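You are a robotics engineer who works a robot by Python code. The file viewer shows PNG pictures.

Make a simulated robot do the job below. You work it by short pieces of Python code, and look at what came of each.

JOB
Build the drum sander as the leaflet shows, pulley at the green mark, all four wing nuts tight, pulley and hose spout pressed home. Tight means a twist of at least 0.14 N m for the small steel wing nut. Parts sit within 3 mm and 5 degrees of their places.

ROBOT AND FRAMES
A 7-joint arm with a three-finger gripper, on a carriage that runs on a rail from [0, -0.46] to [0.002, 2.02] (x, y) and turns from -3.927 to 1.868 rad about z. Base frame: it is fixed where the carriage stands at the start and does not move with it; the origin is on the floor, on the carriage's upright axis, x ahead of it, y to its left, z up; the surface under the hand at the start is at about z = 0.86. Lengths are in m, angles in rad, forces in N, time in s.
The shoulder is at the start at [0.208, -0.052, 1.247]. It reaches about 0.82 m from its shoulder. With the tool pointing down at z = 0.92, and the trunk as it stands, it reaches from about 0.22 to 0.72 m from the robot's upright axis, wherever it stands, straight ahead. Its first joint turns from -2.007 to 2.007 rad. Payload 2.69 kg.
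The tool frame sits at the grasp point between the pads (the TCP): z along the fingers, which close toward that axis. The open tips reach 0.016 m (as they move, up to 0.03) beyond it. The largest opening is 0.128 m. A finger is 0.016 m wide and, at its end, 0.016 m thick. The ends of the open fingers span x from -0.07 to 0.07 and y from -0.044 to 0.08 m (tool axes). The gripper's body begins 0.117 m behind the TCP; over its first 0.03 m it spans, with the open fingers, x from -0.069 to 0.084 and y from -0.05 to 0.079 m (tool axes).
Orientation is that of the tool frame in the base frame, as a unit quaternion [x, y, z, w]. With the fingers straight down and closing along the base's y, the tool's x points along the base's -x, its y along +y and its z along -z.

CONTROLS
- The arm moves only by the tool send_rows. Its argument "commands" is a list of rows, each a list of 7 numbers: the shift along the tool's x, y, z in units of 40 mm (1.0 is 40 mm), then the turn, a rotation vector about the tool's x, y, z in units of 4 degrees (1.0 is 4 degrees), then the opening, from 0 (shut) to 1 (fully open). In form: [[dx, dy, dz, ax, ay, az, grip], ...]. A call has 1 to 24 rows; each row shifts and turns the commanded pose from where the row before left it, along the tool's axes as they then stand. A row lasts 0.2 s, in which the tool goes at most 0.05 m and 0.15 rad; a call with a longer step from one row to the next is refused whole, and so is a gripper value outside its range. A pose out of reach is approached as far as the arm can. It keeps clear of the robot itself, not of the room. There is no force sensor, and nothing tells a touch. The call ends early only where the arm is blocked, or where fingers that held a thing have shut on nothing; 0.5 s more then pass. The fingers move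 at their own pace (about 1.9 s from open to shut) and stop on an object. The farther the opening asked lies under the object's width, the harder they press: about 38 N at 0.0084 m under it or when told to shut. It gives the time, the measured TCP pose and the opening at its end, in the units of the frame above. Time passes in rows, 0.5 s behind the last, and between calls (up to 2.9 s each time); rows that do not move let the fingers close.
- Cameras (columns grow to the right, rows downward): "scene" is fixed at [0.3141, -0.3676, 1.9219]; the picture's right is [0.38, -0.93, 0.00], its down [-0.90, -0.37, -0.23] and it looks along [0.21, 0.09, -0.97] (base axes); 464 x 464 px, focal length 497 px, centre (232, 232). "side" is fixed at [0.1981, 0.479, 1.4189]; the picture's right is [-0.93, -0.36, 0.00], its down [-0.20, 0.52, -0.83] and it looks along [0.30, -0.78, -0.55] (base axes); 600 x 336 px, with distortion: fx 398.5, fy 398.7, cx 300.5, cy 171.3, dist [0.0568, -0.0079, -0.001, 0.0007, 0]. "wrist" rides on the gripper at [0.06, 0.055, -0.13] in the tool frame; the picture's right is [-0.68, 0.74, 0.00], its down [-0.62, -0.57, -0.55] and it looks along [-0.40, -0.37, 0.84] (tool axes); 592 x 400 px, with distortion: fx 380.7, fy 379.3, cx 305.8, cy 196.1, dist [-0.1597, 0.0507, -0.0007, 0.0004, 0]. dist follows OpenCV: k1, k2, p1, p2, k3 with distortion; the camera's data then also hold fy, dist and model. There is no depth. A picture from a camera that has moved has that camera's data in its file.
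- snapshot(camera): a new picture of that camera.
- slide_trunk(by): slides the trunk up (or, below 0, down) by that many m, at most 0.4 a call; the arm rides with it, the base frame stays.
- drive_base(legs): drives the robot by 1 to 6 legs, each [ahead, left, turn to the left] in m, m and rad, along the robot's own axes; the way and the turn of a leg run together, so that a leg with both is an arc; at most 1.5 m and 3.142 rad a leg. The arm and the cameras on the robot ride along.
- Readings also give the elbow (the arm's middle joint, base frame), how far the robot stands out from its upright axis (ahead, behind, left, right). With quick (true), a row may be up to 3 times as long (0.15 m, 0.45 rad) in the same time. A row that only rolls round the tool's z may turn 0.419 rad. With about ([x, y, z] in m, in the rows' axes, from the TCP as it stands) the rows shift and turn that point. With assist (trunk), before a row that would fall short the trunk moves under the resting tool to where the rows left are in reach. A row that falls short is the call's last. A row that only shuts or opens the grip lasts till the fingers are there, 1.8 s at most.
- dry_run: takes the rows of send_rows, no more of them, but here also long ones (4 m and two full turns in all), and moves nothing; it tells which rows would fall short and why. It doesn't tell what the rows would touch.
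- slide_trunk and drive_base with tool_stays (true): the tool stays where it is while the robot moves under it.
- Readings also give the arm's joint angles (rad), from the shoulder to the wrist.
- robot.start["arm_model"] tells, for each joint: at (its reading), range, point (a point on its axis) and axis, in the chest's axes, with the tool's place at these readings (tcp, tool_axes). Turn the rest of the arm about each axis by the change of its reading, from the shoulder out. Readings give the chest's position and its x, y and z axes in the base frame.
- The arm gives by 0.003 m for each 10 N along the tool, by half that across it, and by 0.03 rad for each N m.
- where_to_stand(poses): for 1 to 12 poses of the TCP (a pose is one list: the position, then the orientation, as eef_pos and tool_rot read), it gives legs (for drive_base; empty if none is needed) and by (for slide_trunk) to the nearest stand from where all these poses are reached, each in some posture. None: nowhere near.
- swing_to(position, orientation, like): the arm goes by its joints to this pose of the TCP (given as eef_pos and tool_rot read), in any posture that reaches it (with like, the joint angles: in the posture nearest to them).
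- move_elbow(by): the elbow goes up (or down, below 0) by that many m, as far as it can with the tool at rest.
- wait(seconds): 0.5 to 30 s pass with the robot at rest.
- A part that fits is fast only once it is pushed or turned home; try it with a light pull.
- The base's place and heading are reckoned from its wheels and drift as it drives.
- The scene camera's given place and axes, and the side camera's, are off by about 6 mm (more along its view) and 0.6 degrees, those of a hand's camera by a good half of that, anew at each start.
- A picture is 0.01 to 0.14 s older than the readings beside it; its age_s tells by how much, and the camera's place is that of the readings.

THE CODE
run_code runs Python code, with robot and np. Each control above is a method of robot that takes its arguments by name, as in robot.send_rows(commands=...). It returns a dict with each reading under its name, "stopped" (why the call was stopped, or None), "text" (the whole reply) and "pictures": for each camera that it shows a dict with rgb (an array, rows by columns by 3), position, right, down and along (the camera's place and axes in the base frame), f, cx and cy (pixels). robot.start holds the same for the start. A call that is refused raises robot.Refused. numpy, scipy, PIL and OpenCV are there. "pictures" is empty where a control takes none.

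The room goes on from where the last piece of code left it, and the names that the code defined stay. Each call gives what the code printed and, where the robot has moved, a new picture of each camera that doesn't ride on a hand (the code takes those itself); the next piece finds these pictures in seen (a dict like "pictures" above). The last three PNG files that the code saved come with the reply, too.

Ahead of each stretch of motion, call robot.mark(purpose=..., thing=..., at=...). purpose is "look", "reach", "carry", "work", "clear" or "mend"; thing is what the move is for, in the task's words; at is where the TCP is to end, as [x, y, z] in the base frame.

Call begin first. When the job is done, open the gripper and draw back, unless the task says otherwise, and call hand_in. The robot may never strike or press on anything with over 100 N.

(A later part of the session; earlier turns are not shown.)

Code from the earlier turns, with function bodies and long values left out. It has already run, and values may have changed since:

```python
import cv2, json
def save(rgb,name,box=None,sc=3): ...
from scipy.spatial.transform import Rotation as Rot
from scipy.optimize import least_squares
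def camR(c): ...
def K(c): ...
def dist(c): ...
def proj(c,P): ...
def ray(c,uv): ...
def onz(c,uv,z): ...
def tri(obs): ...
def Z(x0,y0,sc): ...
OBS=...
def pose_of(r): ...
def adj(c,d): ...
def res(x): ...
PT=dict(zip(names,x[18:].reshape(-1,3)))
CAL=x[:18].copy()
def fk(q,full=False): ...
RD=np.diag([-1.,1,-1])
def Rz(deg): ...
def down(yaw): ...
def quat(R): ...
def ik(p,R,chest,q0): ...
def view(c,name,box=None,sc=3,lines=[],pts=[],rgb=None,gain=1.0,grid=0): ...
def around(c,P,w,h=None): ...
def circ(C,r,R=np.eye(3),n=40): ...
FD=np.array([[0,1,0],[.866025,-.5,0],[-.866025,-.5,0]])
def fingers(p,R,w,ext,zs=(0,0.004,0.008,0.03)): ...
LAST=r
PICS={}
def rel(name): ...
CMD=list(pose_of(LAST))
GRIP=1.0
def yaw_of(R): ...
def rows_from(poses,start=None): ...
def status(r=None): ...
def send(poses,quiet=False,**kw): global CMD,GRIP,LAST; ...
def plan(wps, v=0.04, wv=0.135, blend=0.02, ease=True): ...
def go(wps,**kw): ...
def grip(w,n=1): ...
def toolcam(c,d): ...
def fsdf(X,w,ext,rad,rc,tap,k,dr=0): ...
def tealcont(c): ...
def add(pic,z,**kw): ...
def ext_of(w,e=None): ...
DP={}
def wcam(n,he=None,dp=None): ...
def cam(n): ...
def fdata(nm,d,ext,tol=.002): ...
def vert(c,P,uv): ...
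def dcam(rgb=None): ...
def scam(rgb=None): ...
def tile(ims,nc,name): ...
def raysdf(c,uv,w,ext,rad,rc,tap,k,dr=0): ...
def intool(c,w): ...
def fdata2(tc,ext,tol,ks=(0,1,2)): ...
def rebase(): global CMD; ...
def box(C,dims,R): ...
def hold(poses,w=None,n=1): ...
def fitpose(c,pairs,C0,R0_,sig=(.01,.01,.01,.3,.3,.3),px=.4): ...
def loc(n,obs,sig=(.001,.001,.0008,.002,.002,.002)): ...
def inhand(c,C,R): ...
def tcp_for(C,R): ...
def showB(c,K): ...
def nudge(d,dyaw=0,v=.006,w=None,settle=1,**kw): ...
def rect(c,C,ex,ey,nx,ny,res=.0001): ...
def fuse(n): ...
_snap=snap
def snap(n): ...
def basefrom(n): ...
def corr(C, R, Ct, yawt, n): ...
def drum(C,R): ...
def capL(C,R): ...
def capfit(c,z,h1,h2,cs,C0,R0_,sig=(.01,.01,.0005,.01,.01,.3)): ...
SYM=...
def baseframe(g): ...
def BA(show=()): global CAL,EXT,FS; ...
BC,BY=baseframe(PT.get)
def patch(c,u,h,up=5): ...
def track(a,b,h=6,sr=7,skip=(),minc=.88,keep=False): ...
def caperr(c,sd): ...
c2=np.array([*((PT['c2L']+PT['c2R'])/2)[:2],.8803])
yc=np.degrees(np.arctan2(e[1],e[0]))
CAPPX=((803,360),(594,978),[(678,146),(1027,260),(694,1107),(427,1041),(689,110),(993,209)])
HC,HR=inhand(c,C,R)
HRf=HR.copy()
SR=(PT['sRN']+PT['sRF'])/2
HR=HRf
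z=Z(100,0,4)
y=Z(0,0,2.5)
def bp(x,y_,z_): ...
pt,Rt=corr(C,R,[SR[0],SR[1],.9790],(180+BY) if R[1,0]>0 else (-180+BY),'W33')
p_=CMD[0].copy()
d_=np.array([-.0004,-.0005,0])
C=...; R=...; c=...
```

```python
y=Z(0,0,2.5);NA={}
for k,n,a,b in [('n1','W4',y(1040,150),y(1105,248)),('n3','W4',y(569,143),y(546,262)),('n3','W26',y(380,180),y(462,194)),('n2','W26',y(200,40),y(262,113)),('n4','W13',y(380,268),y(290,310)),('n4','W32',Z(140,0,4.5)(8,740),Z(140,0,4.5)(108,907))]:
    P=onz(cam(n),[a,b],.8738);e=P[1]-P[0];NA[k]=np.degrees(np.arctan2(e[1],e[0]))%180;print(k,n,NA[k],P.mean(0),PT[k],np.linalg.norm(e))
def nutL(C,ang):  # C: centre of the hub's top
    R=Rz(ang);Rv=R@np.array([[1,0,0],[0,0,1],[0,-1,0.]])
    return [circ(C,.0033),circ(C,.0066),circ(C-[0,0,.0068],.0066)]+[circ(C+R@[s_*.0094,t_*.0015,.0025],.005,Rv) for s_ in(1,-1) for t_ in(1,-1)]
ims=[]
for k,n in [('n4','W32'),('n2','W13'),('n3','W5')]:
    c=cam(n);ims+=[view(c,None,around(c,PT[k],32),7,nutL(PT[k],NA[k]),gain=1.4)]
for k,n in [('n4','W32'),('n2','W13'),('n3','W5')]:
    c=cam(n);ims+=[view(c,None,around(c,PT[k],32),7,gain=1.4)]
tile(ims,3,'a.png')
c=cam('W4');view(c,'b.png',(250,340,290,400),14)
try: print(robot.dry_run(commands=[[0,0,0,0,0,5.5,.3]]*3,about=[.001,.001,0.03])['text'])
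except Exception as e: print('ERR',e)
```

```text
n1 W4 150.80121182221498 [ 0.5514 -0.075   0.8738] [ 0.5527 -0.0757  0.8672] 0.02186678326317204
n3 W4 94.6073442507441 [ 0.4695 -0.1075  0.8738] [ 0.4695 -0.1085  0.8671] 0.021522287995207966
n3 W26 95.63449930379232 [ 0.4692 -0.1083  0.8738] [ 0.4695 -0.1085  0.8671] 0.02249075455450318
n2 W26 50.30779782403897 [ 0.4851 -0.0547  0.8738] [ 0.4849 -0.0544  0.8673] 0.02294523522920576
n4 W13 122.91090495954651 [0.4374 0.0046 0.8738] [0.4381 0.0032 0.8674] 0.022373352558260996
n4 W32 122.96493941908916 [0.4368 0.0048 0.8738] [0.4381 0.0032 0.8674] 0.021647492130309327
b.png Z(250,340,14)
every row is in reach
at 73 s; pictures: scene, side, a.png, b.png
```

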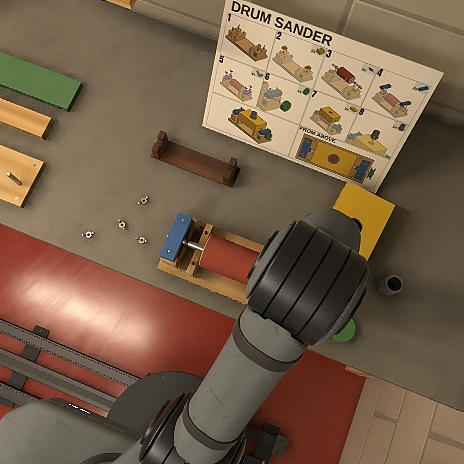

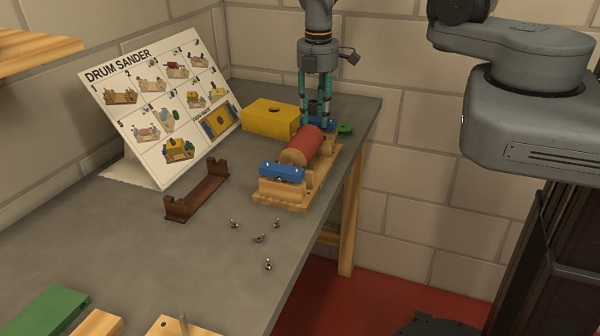

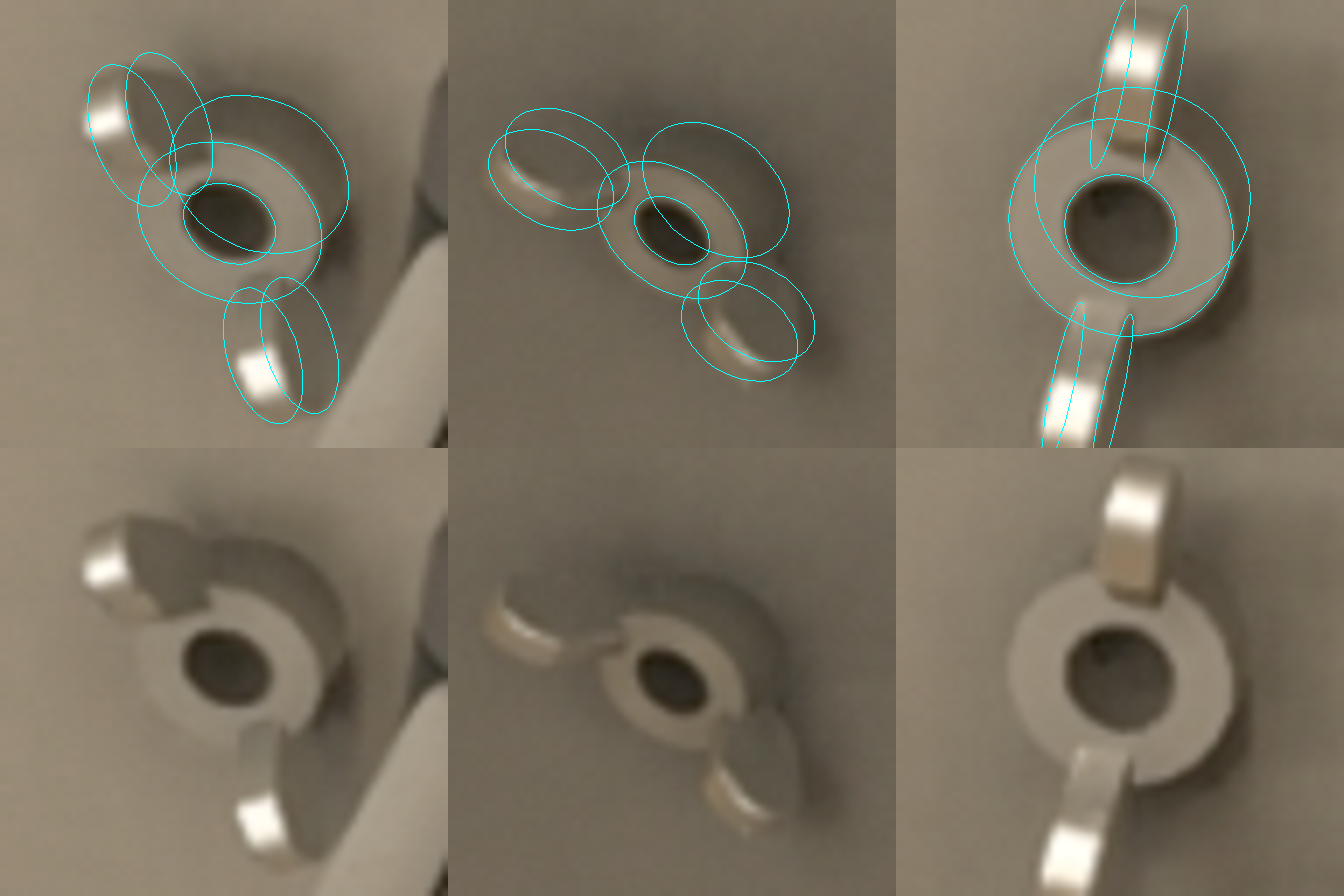

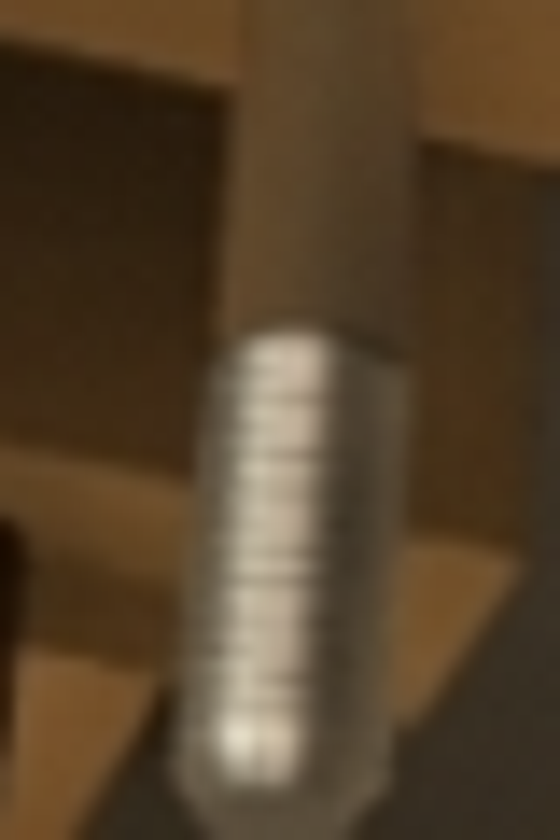

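```python
robot.mark(purpose='clear',thing='second blue cap',at=[.492,-.433,1.02])
basefrom('W36');p_=CMD[0]+[-.0002,.0005,-.0003];w_=.054/.128
send([(p_,CMD[1],GRIP),(p_,CMD[1],w_)],quiet=True)
NA['n3']=95.1
def nutgrasp(k,hub,yaw0,z=.8907):
    az=[90,210,330][hub];yaw=NA[k]+90-az;yaw+=180*round((yaw0-yaw)/180);R=down(yaw);g=PT[k]-R@FD[hub]*.0015;g[2]=z;return g,R,yaw
g,Rg,yw=nutgrasp('n3',1,150);print(g,yw)
robot.mark(purpose='reach',thing='first wing nut',at=list(g))
send(hold(plan([(p_+[0,0,.03],None,None),(p_+[0,.05,.055],down(72),.05),(g+[0.004,-.04,.125],down(140),.026),(g+[0,0,.06],Rg,.026),(g+[0,0,.02],Rg,.026)],blend=.025)))
c=snap('W37');view(c,'a.png',(250,90,370,210),8,nutL(PT['n3'],NA['n3']),gain=1.4)
```

```text
[ 0.468  -0.1086  0.8907] 155.1
t 77.0 p [ 0.4668 -0.1062  0.911 ] yaw 154.93 w 0.0256 | meas-cmd mm [-1.2  2.4  0.3] mrad [-0.4 -2.  -3. ] | q [0.068, -0.75, 0.913, 2.059, -0.065, 0.194, -2.053] chest z 1.2673 stopped None
a.png Z(250,90,8)
at 77 s; pictures: scene, side, a.png
```

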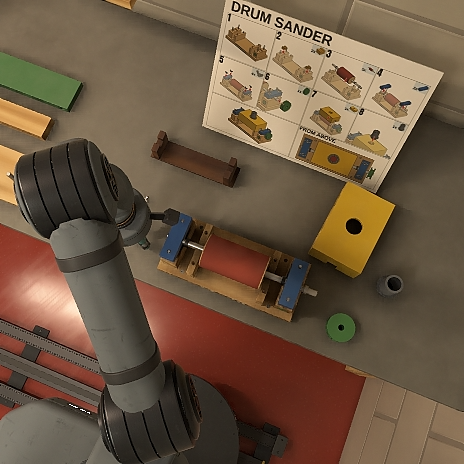

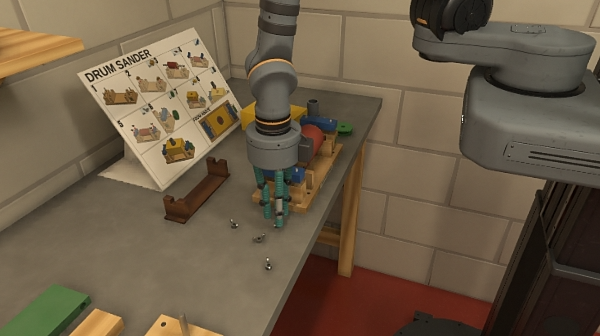

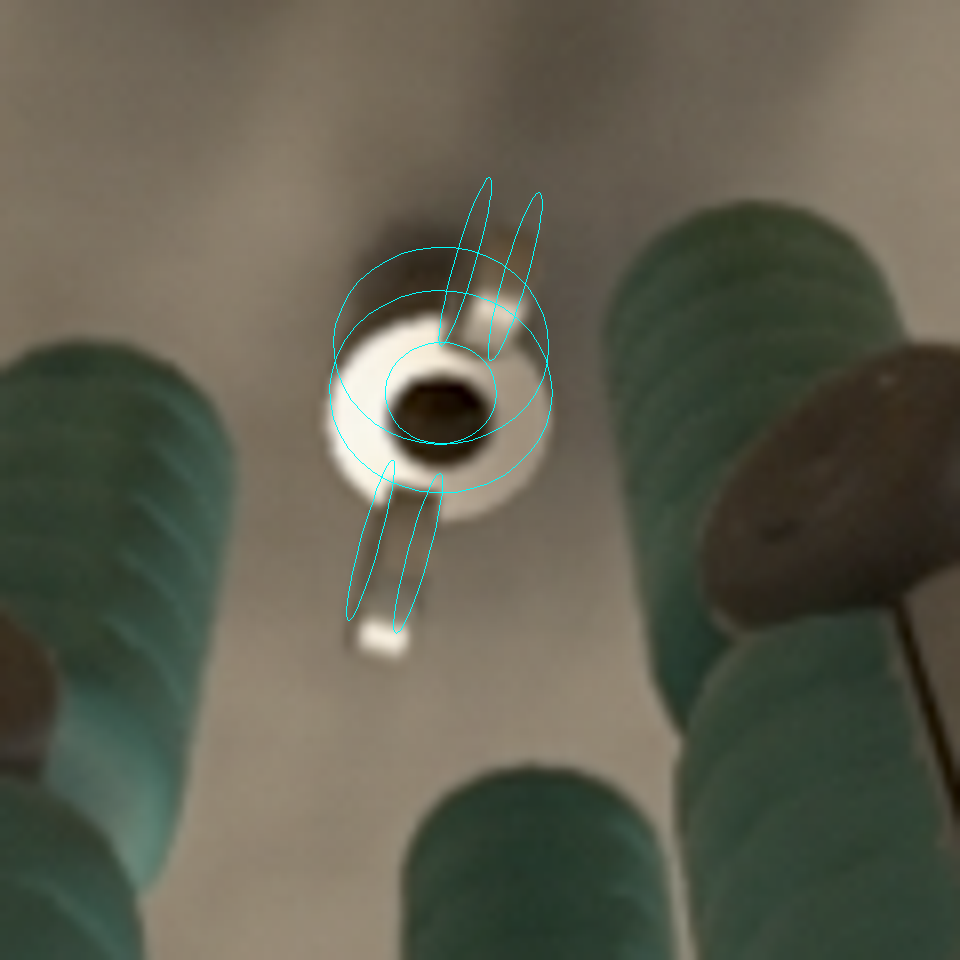

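```python
z=Z(250,90,8);c=loc('W37',[(PT['n3'],z(440,419))])
for n in ['W3','W4','W6','W7','W13','W15','W16','W21','W23','W24','W26','W27','W28','W30','W33','W34','W35','W36','W37']:
    w=PICS[n];v=cam(n);p_,R_=fk(w['q']);p_=p_+[0.0008,-0.3002,1.2673]
    print(n,'read',((v['p']-w.get('pr',w['p']))*1e3).round(1),'fk',((v['p']-p_)*1e3).round(1),(Rot.from_matrix(v['R']@R_.T).as_rotvec()*1e3).round(1),'cmd',((v['p']-w['cmd'][0])*1e3).round(1) if 'cmd' in w else '',(Rot.from_matrix(R_@w['cmd'][1].T).as_rotvec()*1e3).round(1) if 'cmd' in w else '')
```

```text
loc W37 [ 0.5  -1.34 -0.37 -0.19 -0.08 -0.01] res [-0.  -0.1]
W3 read [ 0.1 -0.4 -0. ] fk [-0.6 -0.3 -0.8] [-0.8  2.7 -0.8] cmd  
W4 read [ 0.3 -0.5  0.3] fk [-0.2  0.4 -0.3] [-2.1 -2.1  0.4] cmd  
W6 read [0.3 0.1 0.5] fk [-1.7 -0.2  0.1] [-1.6 -0.2  0.1] cmd [ 0.1 -1.3  0.2] [-1.  2.  1.]
W7 read [-0.3 -0.7  0.7] fk [-0.9 -0.1 -0.1] [ 1.1 -0.3  1. ] cmd [1.1 0.2 0.2] [ 5.  -0.5  0.4]
W13 read [-0.  -0.  -0.6] fk [-0.4  0.9  0.3] [ 4.2 -0.6  1.8] cmd [-0.6  0.5 -0.2] [-1.5 -0.6 -4.7]
W15 read [-0.1  0.8  0.2] fk [-0.9  0.3 -0.7] [-0.9  0.5  0.7] cmd [-0.4 -0.4 -0.8] [-0.5  4.4  0.7]
W16 read [ 1.7  1.4 -0.2] fk [-1.7  0.6 -0.8] [-0.4  1.5  1.1] cmd [-0.6 -0.5  0.4] [ 0.3 -1.9  0.1]
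W21 read [ 1.3 -0.1 -0.2] fk [ 0.2  0.1 -1.3] [-0.5 -1.3 -0.7] cmd [ 1.7 -0.8 -1.1] [-1.3 -3.5  2.1]
W23 read [-0.4 -0.9 -0.2] fk [-1.2 -0.5 -0.1] [-1.   0.9  1.9] cmd [-1.  -0.4  1.4] [-0.1  2.7 -4.8]
W24 read [0.5 0.1 0.2] fk [-1.   0.2  0. ] [ 1.5  1.  -0.5] cmd [-0.6  1.1 -0.3] [-2.3 -0.8  0.4]
W26 read [-0.3  0.5 -1. ] fk [-1.  -0.6 -1. ] [-1.3  2.9  1.5] cmd [ 0.5 -2.2 -0.4] [ 1.7 -4.3 -1.6]
W27 read [ 0.  -0.3 -1.5] fk [-0.6 -1.  -0.2] [-1.3  0.8  1.9] cmd [0.2 0.2 0.6] [ 1.1 -1.9 -0.6]
W28 read [ 0.2 -1.2  0.1] fk [-1.   0.2 -0. ] [-2.1  1.9 -2.1] cmd [0.2 0.9 0.3] [ 0.8 -2.6  2.1]
W30 read [ 0.7 -1.4 -2. ] fk [-0.4  0.3 -1.2] [ 1.4 -2.6  2.2] cmd [-0.2 -0.2 -1.8] [-1.3  3.  -1.2]
W33 read [-0.6 -0.4 -0.5] fk [-0.6 -1.  -0.2] [ 1.1 -3.2 -2.9] cmd [-0.7 -0.7 -0.2] [2.1 2.5 2.7]
W34 read [-0.1 -1.3 -1.3] fk [-1.2 -1.  -0.5] [ 1.9 -1.1 -3.7] cmd [0.5 0.6 0. ] [1.4 1.3 2. ]
W35 read [-0.5 -0.6 -0.8] fk [-0.8 -0.2 -0.4] [ 1.7 -0.7 -2.8] cmd [-0.5 -0.2 -0.2] [1.6 1.8 0.9]
W36 read [-0.6  0.5 -1.8] fk [-1.2 -0.5 -0.7] [ 1.4 -0.1 -1.2] cmd [ 0.5 -0.7 -0.2] [1.9 1.1 0.8]
W37 read [ 1.1 -1.3 -0.5] fk [-0.8  0.3 -0.8] [0.7 2.2 3.2] cmd [-0.1  1.1 -0.2] [-1.1 -3.  -4.4]
at 77 s; pictures: none, as the robot has not moved
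```

```python
def est(r=None):
    r=r or LAST;pr,Rr=pose_of(r);p_,R_=fk(np.array(r['joint angles']));p_=p_+[-0.00005,-0.3003,r['chest position'][2]-.00045]
    return .65*p_+.35*(pr+[0,0,-.0003]),Rot.from_rotvec(.45*Rot.from_matrix(Rr@R_.T).as_rotvec()).as_matrix()@Rot.from_matrix(R_).as_matrix()
def snap(n):
    _snap(n);w=PICS[n];w['pr'],w['Rr']=w['p'],w['R'];w['p'],w['R']=est();return wcam(n)
def status(r=None):
    r=r or LAST;p,R=est(r)
    print('t',r['clock'],'p',p,'yaw %.2f'%yaw_of(R),'w',r['gripper_width'],'| d mm',((p-CMD[0])*1e3).round(1),'mrad',(Rot.from_matrix(R@CMD[1].T).as_rotvec()*1e3).round(1),'| q7',r['joint angles'][6],r['stopped'] or '')
basefrom('W37');CMD[0]+=[0,-.0004,0]
send(hold(hold(plan([(g+[0,0,.012],Rg,None),(g,Rg,None)],v=.01,blend=.004)),.009,2))
c=snap('W38');view(c,'a.png',(260,120,360,220),9,nutL(PT['n3'],NA['n3'])[:2],gain=1.5)
d=dcam(robot.snapshot(camera='side')['pictures']['side']['rgb']);view(d,'b.png',around(d,PT['n3'],25),12)
```

```text
t 78.9 p [ 0.4679 -0.1085  0.8916] yaw 154.89 w 0.015 | d mm [-0.1  0.1  0.9] mrad [-0.7 -2.7 -3.7] | q7 -2.039 
a.png Z(260,120,9)
b.png Z(251,198,12)
at 79 s; pictures: scene, side, a.png, b.png
```

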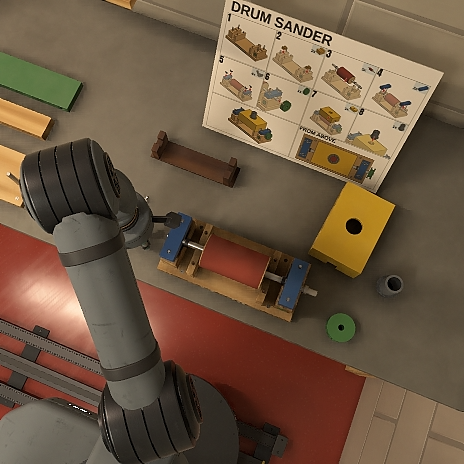

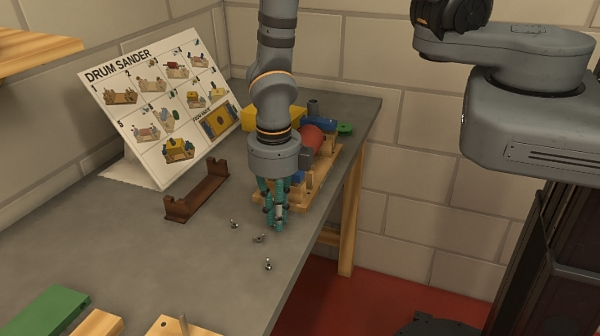

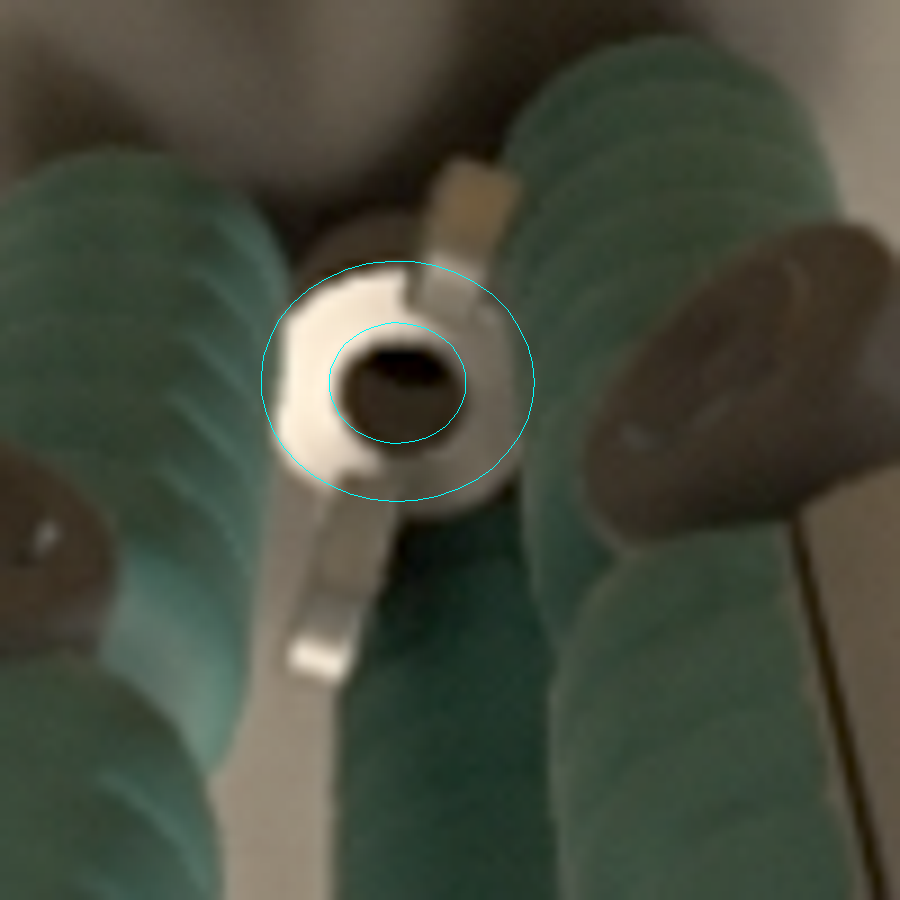

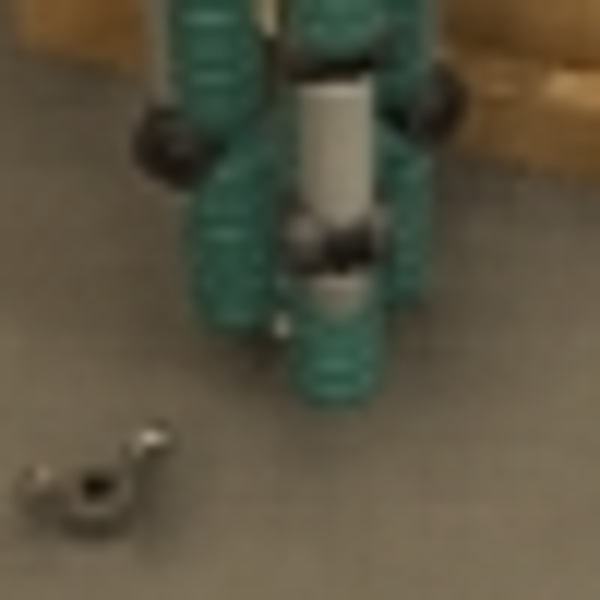

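```python
def nut_inhand(c,u,depth):
    tc=toolcam(c,CAL[12:18]);return onz(tc,u,depth)
HN=nut_inhand(c,Z(260,120,9)(402,402),.5*(c['p'][2]+g[2])-.8671);print(HN)
ST=.9577
def over(sk,h,yaw):
    R=down(yaw);return np.array([PT[sk][0],PT[sk][1],ST+.0068+h])-R@HN,R
pt,Rt=over('sLN',.020,185);p_=CMD[0].copy()
robot.mark(purpose='carry',thing='first wing nut',at=list(pt-[0,0,.021]))
send(hold(plan([(p_+[0,0,.04],None,None),([p_[0]-.003,p_[1]-.02,1.012],down(175),None),(pt+[0,0.005,.008],Rt,None),(pt,Rt,None)],v=.03,blend=.02)))
c=snap('W39');view(c,'a.png',(250,90,370,210),8,nutL(c['p']+c['R']@HN,125)[:1],gain=1.5,pts=[PT['sLN']]);view(c,'b.png',None,2.5,pts=[PT[k] for k in PT if k[0] in 'stpwn'])
```

```text
[ 0.0006 -0.001   0.024 ]
t 81.3 p [ 0.4554 -0.1916  1.009 ] yaw -174.84 w 0.015 | d mm [ 0.1 -0.3  0.4] mrad [-4.   1.7  2.8] | q7 -2.773 
a.png Z(250,90,8)
b.png Z(0,0,2.5)
at 81 s; pictures: scene, side, a.png, b.png
```

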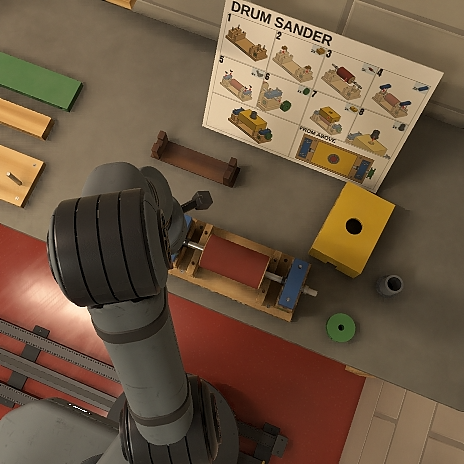

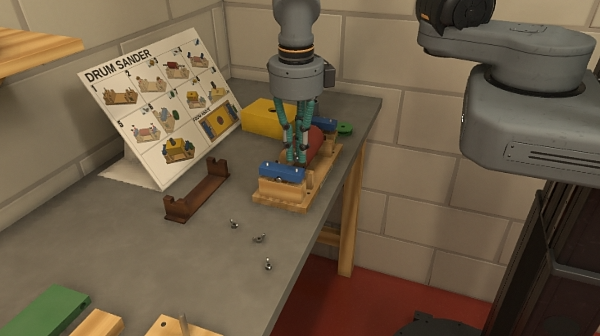

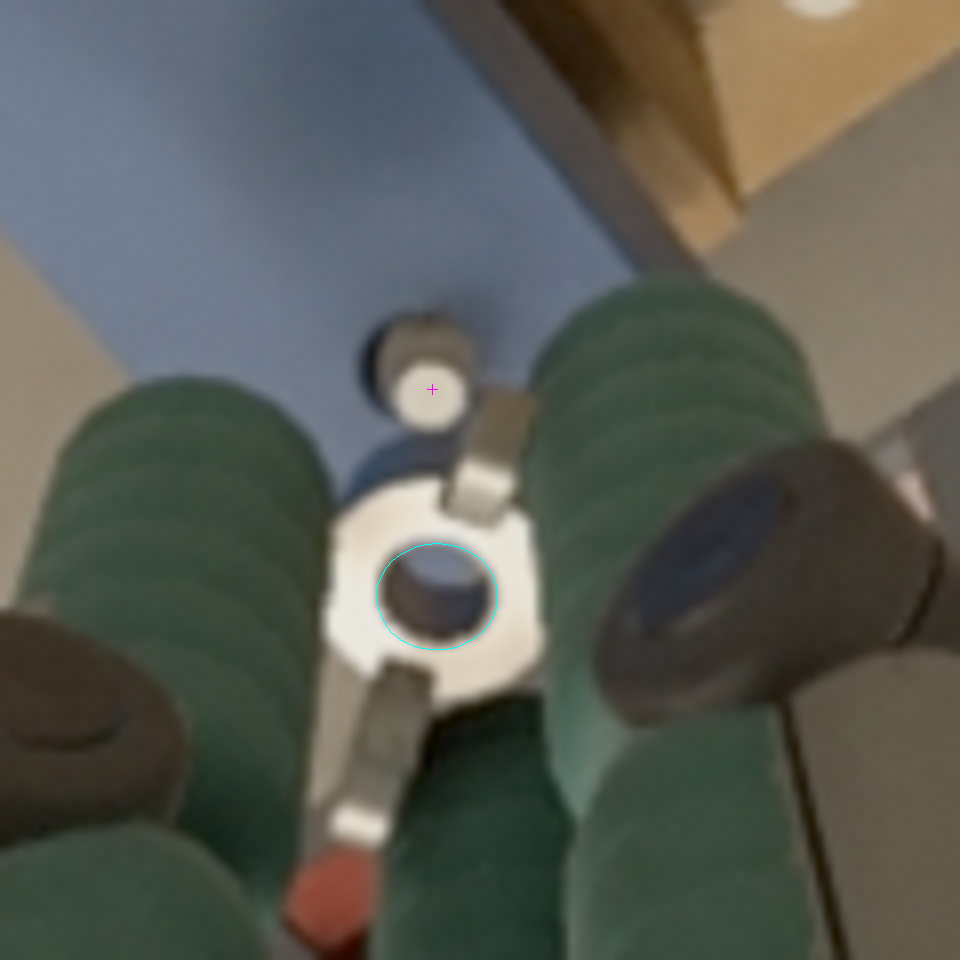

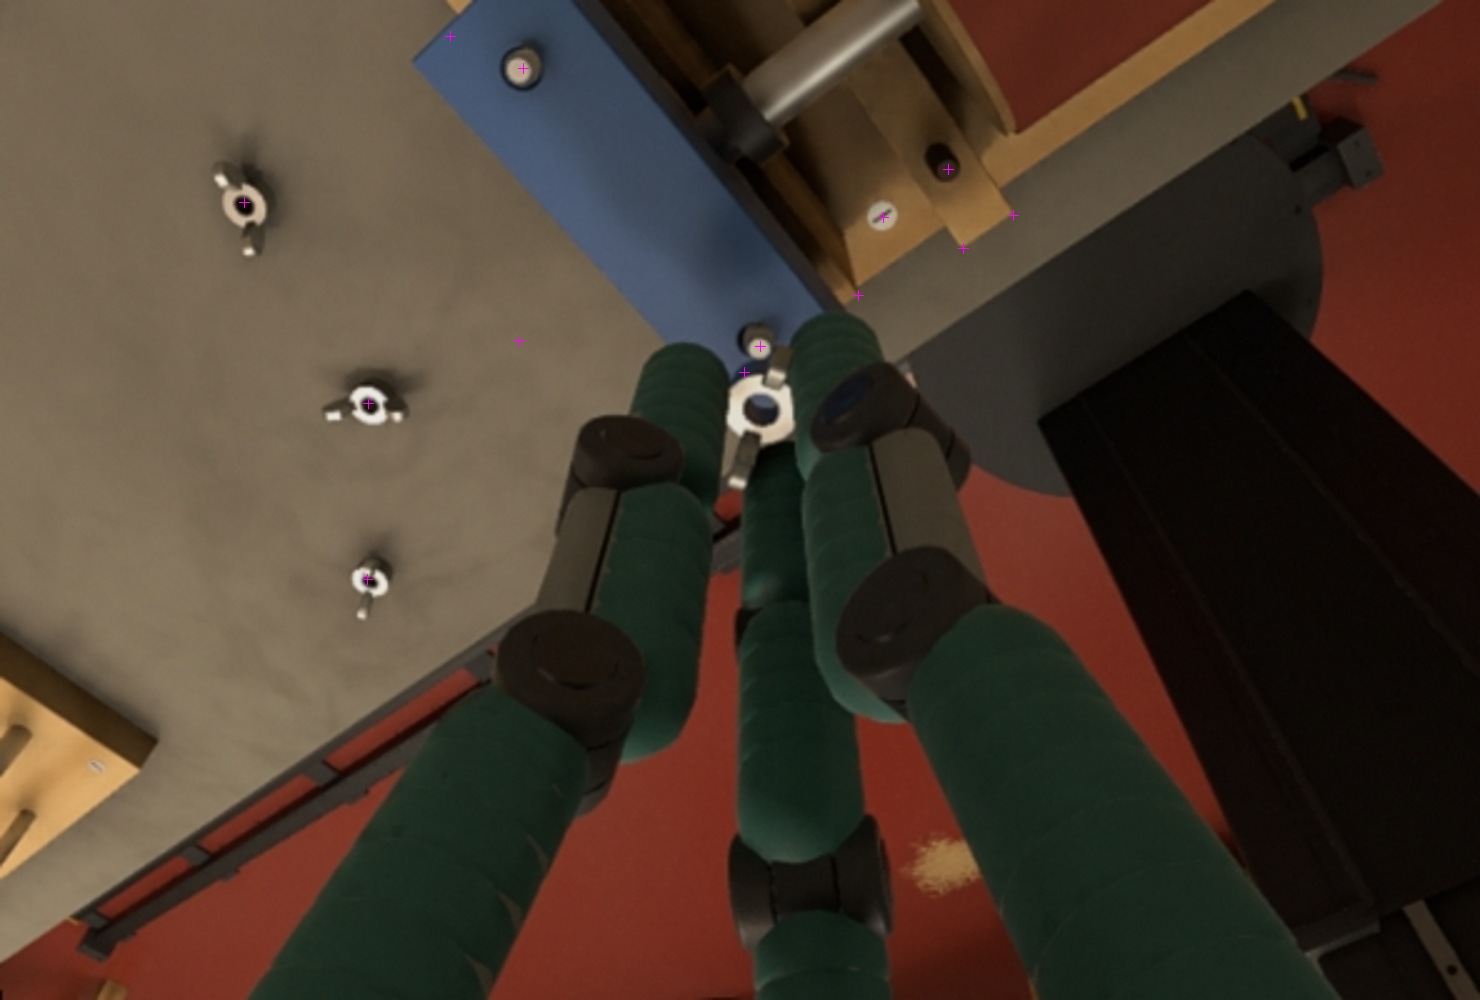

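```python
z=Z(250,90,8);y=Z(0,0,2.5)
c=loc('W39',[('scLN',y(882,215.5)),('pLN',y(947,168)),('wL_RN',y(1013,214)),('wL_LN',y(962,247)),('n1',y(244.5,205)),('n2',y(370,405)),('n4',y(370,581)),('sLF',y(520,70)),('tL_RN',y(857,293))])
print(vert(c,PT['sLN'],z(431,395)),vert(cam('W30'),PT['sLN'],Z(140,0,4)(560,733)))
HN=nut_inhand(c,z(436,592),.0243);print(HN);ST=.958
def nuterr(c,sk):
    e=(c['p']+c['R']@HN-[PT[sk][0],PT[sk][1],ST+.0068])*1e3;print('nut vs stud tip mm',e.round(2));return e
e=nuterr(c,'sLN');basefrom('W39');nudge([-e[0],-e[1],1.5-e[2]],v=.01)
snap('W40');c=track('W39','W40');e=nuterr(c,'sLN');view(c,'a.png',(265,125,345,205),9,nutL(c['p']+c['R']@HN,125)[:1],gain=1.5)
```

```text
loc W39 [-0.16 -0.17  0.12  0.59  0.38 -6.12] res [ 0.1  0.3 -0.1  0.  -0.3 -0.3  0.1 -0.  -0.  -0.1 -0.2 -0.1 -0.1 -0.1  0.2 -0.3  0.2  0.7]
(np.float64(0.95826749599436), array([-0.2761, -0.0008])) (np.float64(0.9581365291505365), array([-0.4937, -0.0559]))
[ 0.0008 -0.0009  0.0243]
nut vs stud tip mm [ 0.07 -0.59 20.  ]
t 82.4 p [ 0.4553 -0.1905  0.9905] yaw -174.83 w 0.015 | d mm [ 0.2  0.7 -0.1] mrad [-3.9  1.4  3. ] | q7 -2.749 
tracked 8
loc W40 [ 0.25 -0.44  0.09  1.01  1.33  1.13] res [-0.  -0.1 -0.1  0.   0.2  0.3  0.2  0.1  0.  -0.   0.   0.1  0.   0.1 -0.2 -0.4]
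nut vs stud tip mm [0.43 0.26 1.47]
a.png Z(265,125,9)
at 82 s; pictures: scene, side, a.png
```

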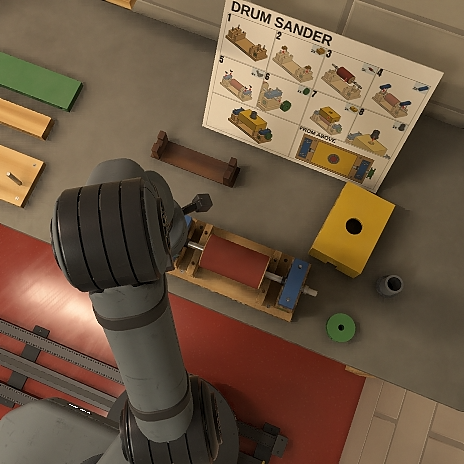

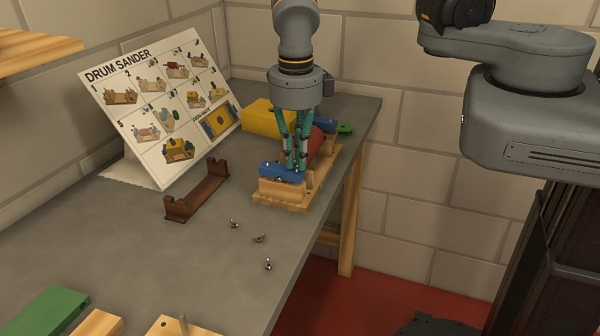

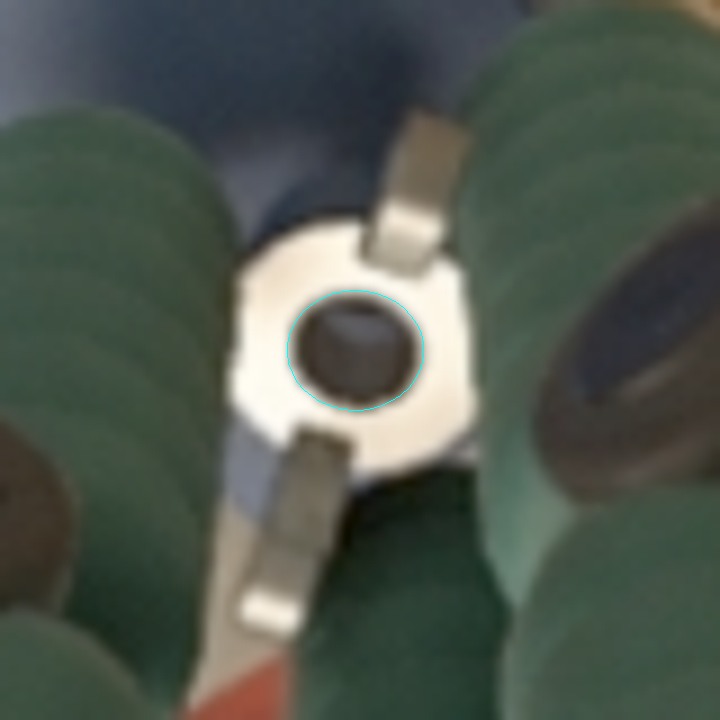

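```python
basefrom('W40');nudge([-e[0]*.7,-e[1]*.7,-2.6-e[2]],v=.004)
snap('W41');c=track('W39','W41');e=nuterr(c,'sLN');print((c['p']-CMD[0])*1e3);view(c,'a.png',(265,125,345,205),9,nutL(c['p']+c['R']@HN,125)[:1],gain=1.5);print(LAST['text'])
```

```text
t 83.2 p [ 0.4547 -0.1909  0.989 ] yaw -174.85 w 0.015 | d mm [-0.5  0.2  2.5] mrad [-1.3 -1.3  2.6] | q7 -2.744 
tracked 8
loc W41 [ 0.17  0.12 -0.31  1.36  0.96  1.32] res [ 0.1 -0.1 -0.2 -0.1  0.2  0.4  0.   0.1  0.   0.1 -0.1  0.   0.   0.  -0.1 -0.4]
nut vs stud tip mm [-0.17  0.48 -0.37]
[-0.3744  0.3305  2.23  ]
a.png Z(265,125,9)
clock: 83.2
eef_pos: [0.4548, -0.1909, 0.9903]
tool_rot: [0.999, 0.045, 0.001, 0.0]
gripper_width: 0.015
joint angles: [0.264, -0.82, 0.599, 2.276, -0.087, 0.309, -2.744]
elbow: [0.3753, -0.2403, 1.4883]
joints allow a turn about the tool's z of: [6.109, -0.175]
trunk travel left (down, up): [-0.884, 0.106]
robot x, y, heading: [-0.0017, -0.3022, 0.004]
stands out: [0.543, 0.218, 2.53, 0.37]
chest position: [-0.0012, -0.3005, 1.2672]
chest axes: [[1.0, 0.0, 0.0005], [0.0, 1.0, 0.0], [-0.0005, 0.0, 1.0]]
at 83 s; pictures: scene, side, a.png
```

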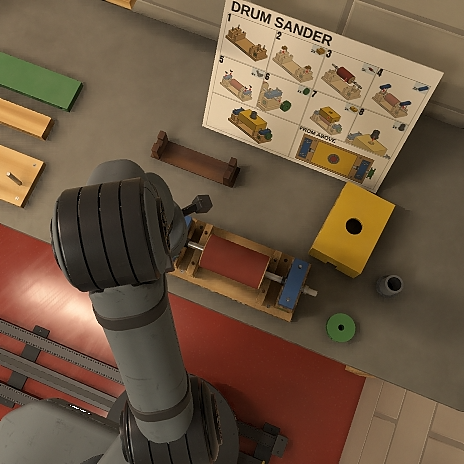

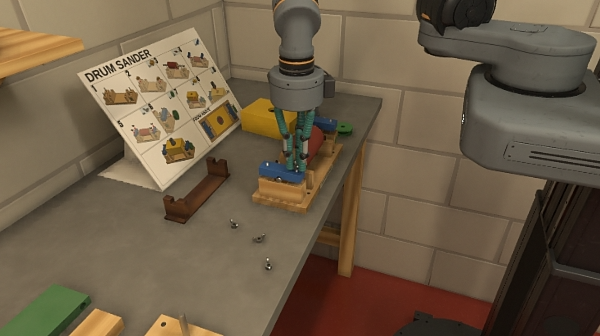

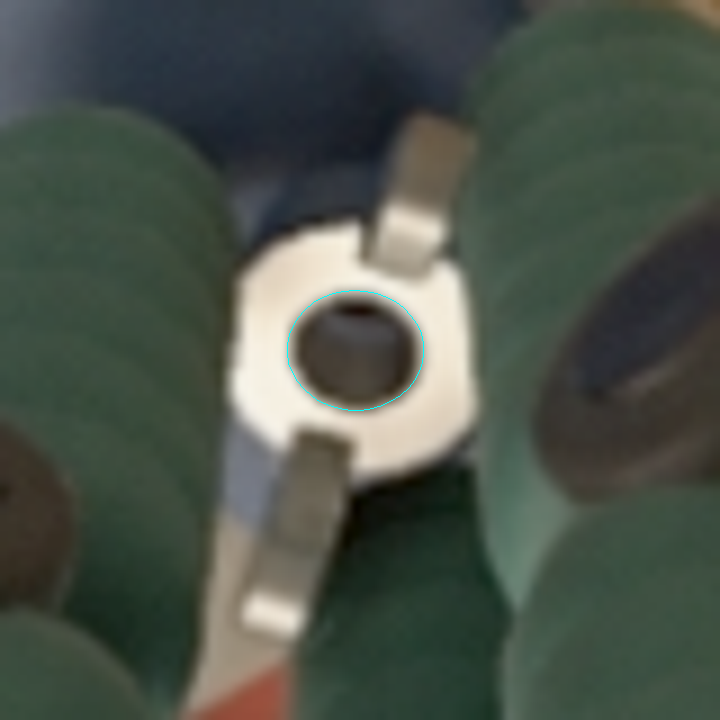

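```python
def roll(steps,about=None,w=None,settle=0,dz=0,quiet=False):
    # steps: degrees about the tool's z (positive = clockwise from above), turning about the nut's axis
    global LAST,GRIP
    a=np.array([HN[0],HN[1],0.]) if about is None else np.array(about,float)
    if w is not None: GRIP=w/.128
    rows=([[0,0,dz/40,0,0,0,GRIP]] if dz else [])+[[0,0,0,0,0,float(s_)/4,GRIP] for s_ in list(steps)+[0]*settle]
    LAST=robot.send_rows(commands=rows,about=[float(v) for v in a])
    P=CMD[0]+CMD[1]@(a+[0,0,dz*1e-3]);CMD[1]=CMD[1]@Rz(sum(steps));CMD[0]=P-CMD[1]@a
    if not quiet: status()
    if LAST['stopped']: print(LAST['text'])
GONE={'n3'};DB=['W6','W7','W15','W16','W23','W26','W33','W39','W2']
def auto(b,h=6,sr=6,minc=.86):
    cb=cam(b);obs=[];up=5;used=[]
    for k in OBS:
        if k not in PT or k in GONE or k[0] in 'kc' or k[:2]=='b1': continue
        v=proj(cb,PT[k])[0]
        if not(h<v[0]<592-h and h<v[1]<400-h) or (PT[k]-cb['position'])@cb['along']<.05: continue
        un=lambda c:(PT[k]-c['position'])/np.linalg.norm(PT[k]-c['position'])
        cand=sorted([a for a in OBS[k] if a in DB],key=lambda a:-un(cam(a))@un(cb))[:2];best=None
        for a in cand:
            ca=cam(a);P=onz(ca,OBS[k][a],PT[k][2]);v=proj(cb,P)[0]
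            t=np.arange(-h*up,h*up+1)/up;X,Y=np.meshgrid(t+v[0],t+v[1]);U=proj(ca,onz(cb,np.c_[X.ravel(),Y.ravel()],P[2])).reshape(len(t),len(t),2).astype(np.float32)-.5
            T=cv2.remap(ca['rgb'],U[...,0],U[...,1],cv2.INTER_CUBIC,borderMode=cv2.BORDER_REPLICATE).astype(np.float32)
            m=cv2.matchTemplate(patch(cb,v,h+sr),T,cv2.TM_CCOEFF_NORMED);_,mx,_,l=cv2.minMaxLoc(m)
            if mx>minc and 2<min(l) and max(l)<2*sr*up-2 and(best is None or mx>best[0]): best=(mx,P,v+np.array(l)/up-sr)
        if best: obs.append(best[1:]);used.append(k)
    if not obs: print('no features');return cb
    P=np.array([o[0] for o in obs]);U=np.array([o[1] for o in obs]);sig=np.array([.0006,.0006,.0005,.002,.002,.003])
    r=least_squares(lambda x:np.r_[((proj(wcam(b,dp=x),P)-U)/.5).ravel(),x/sig],np.zeros(6),x_scale=.001,loss='cauchy',f_scale=2.5);DP[b]=r.x
    print('auto',len(used),'median px %.2f'%np.median(abs(r.fun[:-6]*.5)),(r.x*1e3).round(1));return wcam(b)
NS=[100]
def look(sk,show=None):
    NS[0]+=1;n='W%d'%NS[0];snap(n);c=auto(n);e=nuterr(c,sk);c['name']=n
    print(n,'vs cmd mm',((c['p']-CMD[0])*1e3).round(1),'lag mrad',(Rot.from_matrix(c['R']@CMD[1].T).as_rotvec()*1e3).round(1))
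    if show: tile([view(c,None,(255,110,355,210),6,[circ(c['p']+c['R']@HN,.0033)],gain=1.5),view(c,None,(100,0,500,300),2,pts=[PT[k] for k in PT if k[0] in 'stpw'])],2,show)
    return c,e
robot.mark(purpose='work',thing='first wing nut',at=list(CMD[0]))
roll([10,20,20,20,20,20,10],settle=1);c,e=look('sLN','a.png')
```

```text
t 85.1 p [ 0.4563 -0.1885  0.9879] yaw 65.16 w 0.015 | d mm [0.8 0.5 1.4] mrad [-0.8 -7.2  2.8] | q7 -0.7 
auto 6 median px 0.18 [-0.6 -0.4 -0.  -2.4  0.6  6.9]
nut vs stud tip mm [ 0.56  0.17 -1.2 ]
W101 vs cmd mm [0.2 0.1 1.4] lag mrad [-3.1 -6.6  9.7]
at 85 s; pictures: scene, side, a.png
```

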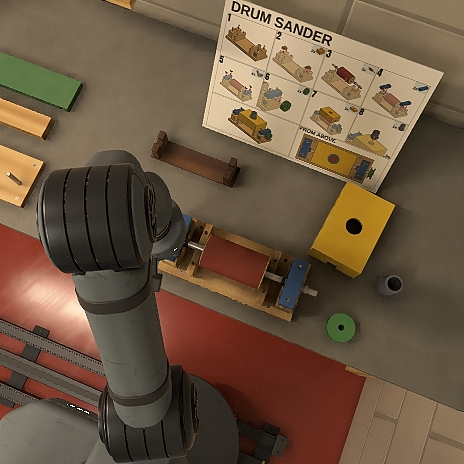

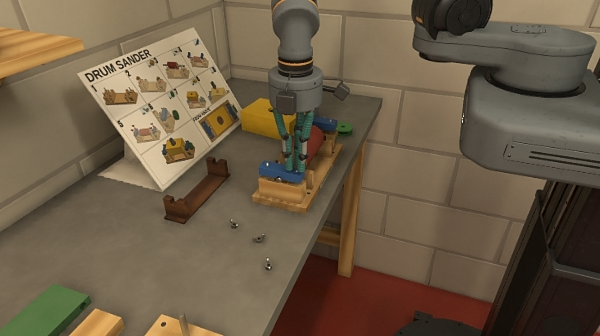

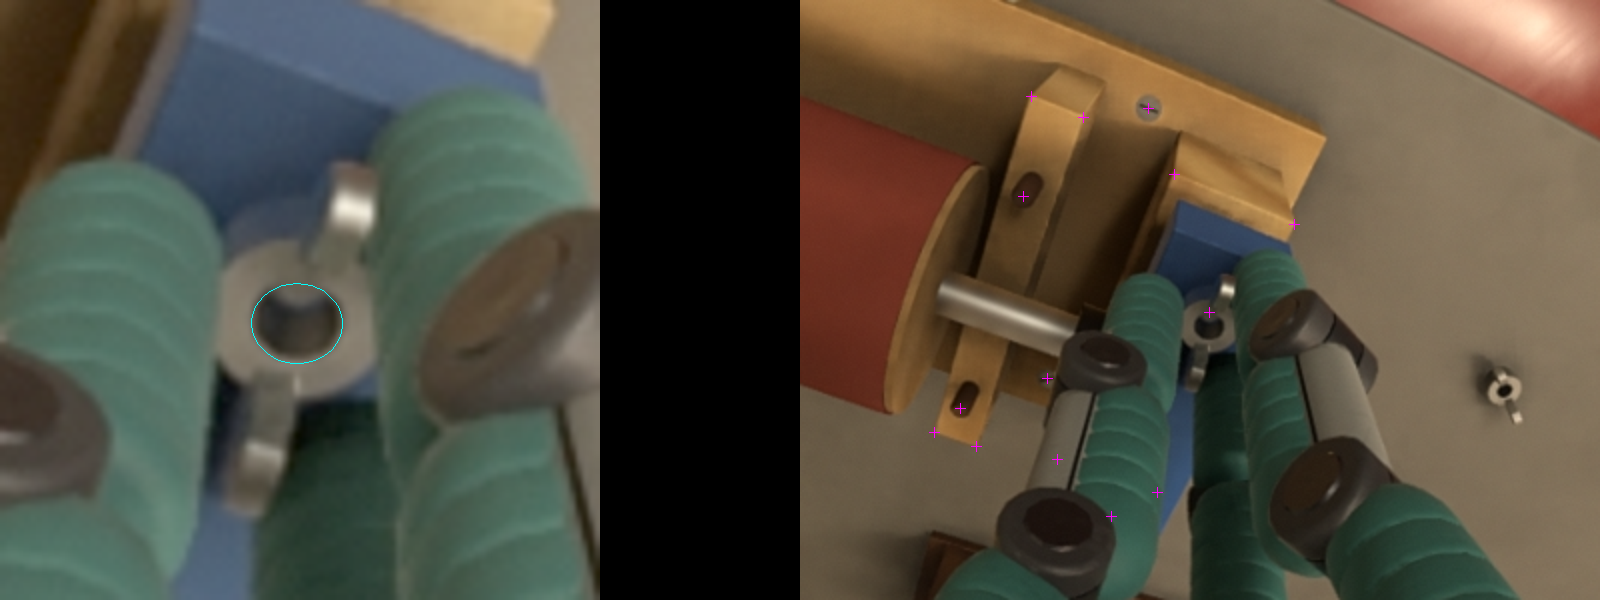

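```python
roll([12]+[22]*9+[12],settle=1,dz=.5);c,e=look('sLN','a.png');print(LAST["joints allow a turn about the tool's z of"])
```

```text
t 87.8 p [ 0.4549 -0.1907  0.9871] yaw -156.79 w 0.015 | d mm [-0.8  0.6  1.1] mrad [ 5.6 -4.6  3.6] | q7 2.782 
auto 7 median px 0.16 [-0.3 -0.6  0.1  0.2  0.9  7.6]
nut vs stud tip mm [-0.78  0.27 -1.91]
W102 vs cmd mm [-1.1 -0.   1.2] lag mrad [ 5.9 -3.6 11.2]
[0.175, -6.283]
at 88 s; pictures: scene, side, a.png
```

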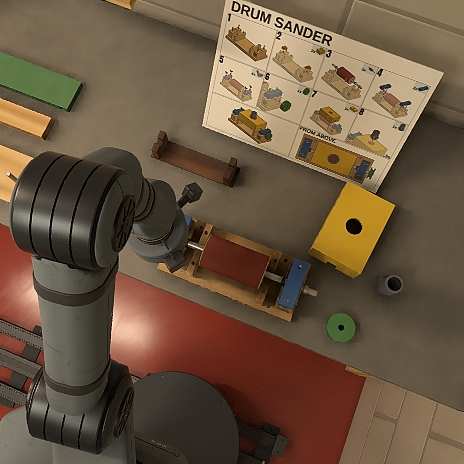

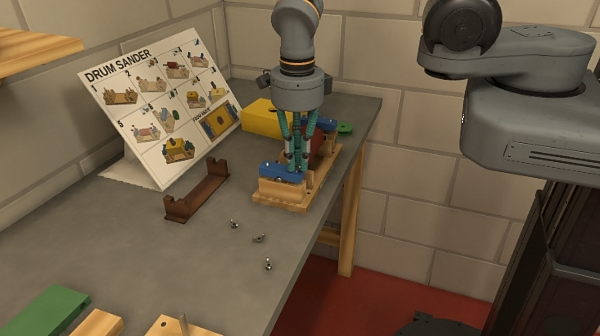

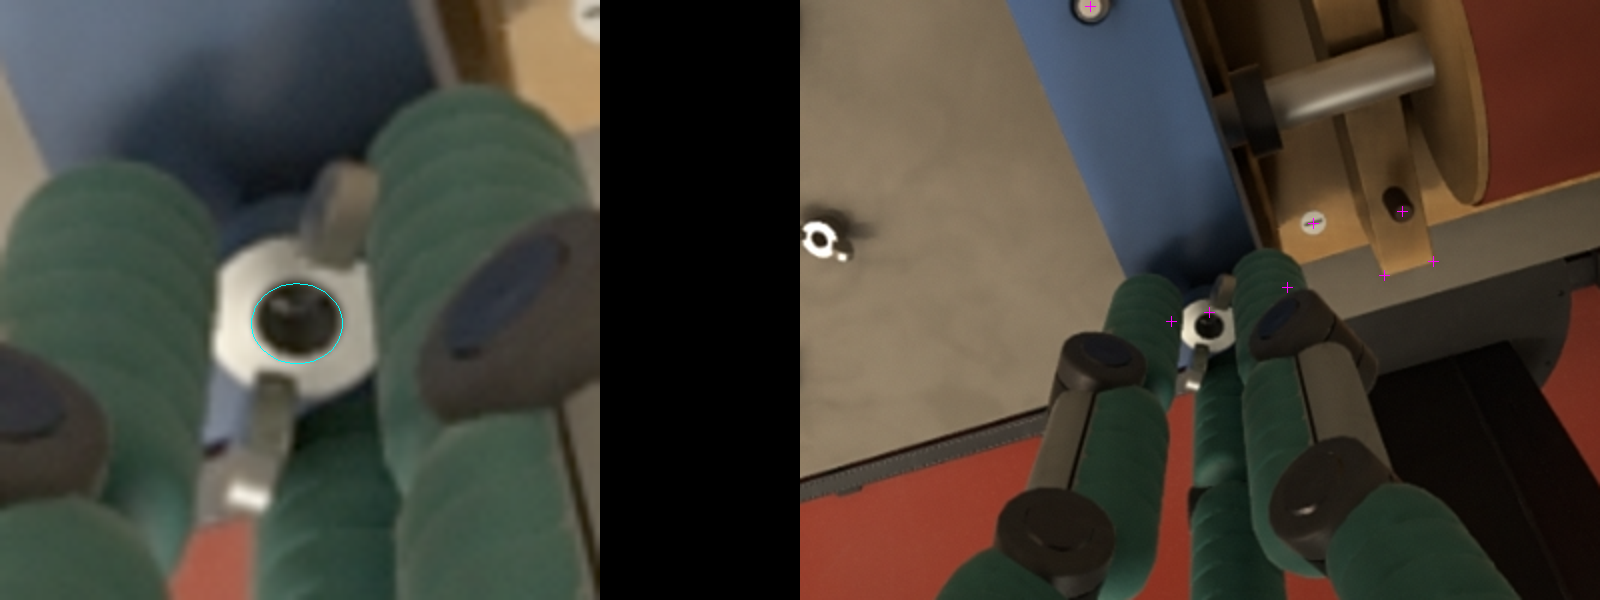

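```python
def rrows(steps,w): return [[0,0,0,0,0,float(s_)/4,w/.128] for s_ in steps]
def srow(d,w): return [[float(v)/40 for v in d]+[0,0,0,w/.128]]
def sendrows(rows,quiet=False):
    global LAST,GRIP
    a=np.array([HN[0],HN[1],0.]);LAST=robot.send_rows(commands=rows,about=[float(v) for v in a]);P=CMD[0]+CMD[1]@a;R=CMD[1]
    for r in rows: P=P+R@np.array(r[:3])*.04;R=R@Rot.from_rotvec(np.radians(np.array(r[3:6])*4)).as_matrix()
    CMD[0]=P-R@a;CMD[1]=R;GRIP=rows[-1][6]
    if not quiet: status()
    if LAST['stopped']: print(LAST['text'])
def prof(tot,mx=23.5):
    n=int(np.ceil(abs(tot)/mx+1.1));w=np.ones(n)
    if n>2: w[0]=.55;w[-1]=.35
    return list(w/w.sum()*tot)
WO,WC=.037,.009
sendrows(srow([0,0,-1.0],WC)+rrows([0],WO)+rrows(prof(-360),WO))
c,e=look('sLN','a.png');print(LAST["joints allow a turn about the tool's z of"] if "joints allow a turn about the tool's z of" in LAST else '')
```

```text
t 93.3 p [ 0.4543 -0.1922  0.986 ] yaw -157.24 w 0.0371 | d mm [-1.4 -0.9 -1. ] mrad [-5.4 -0.7 -4.2] | q7 -3.005 
auto 4 median px 0.15 [ 0.3  0.5  0.3  2.  -0.4  1.5]
nut vs stud tip mm [-0.82 -0.42 -2.76]
W103 vs cmd mm [-1.1 -0.5 -0.7] lag mrad [-3.3 -1.1 -2.7]
[5.934, 0.0]
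at 93 s; pictures: scene, side, a.png
```

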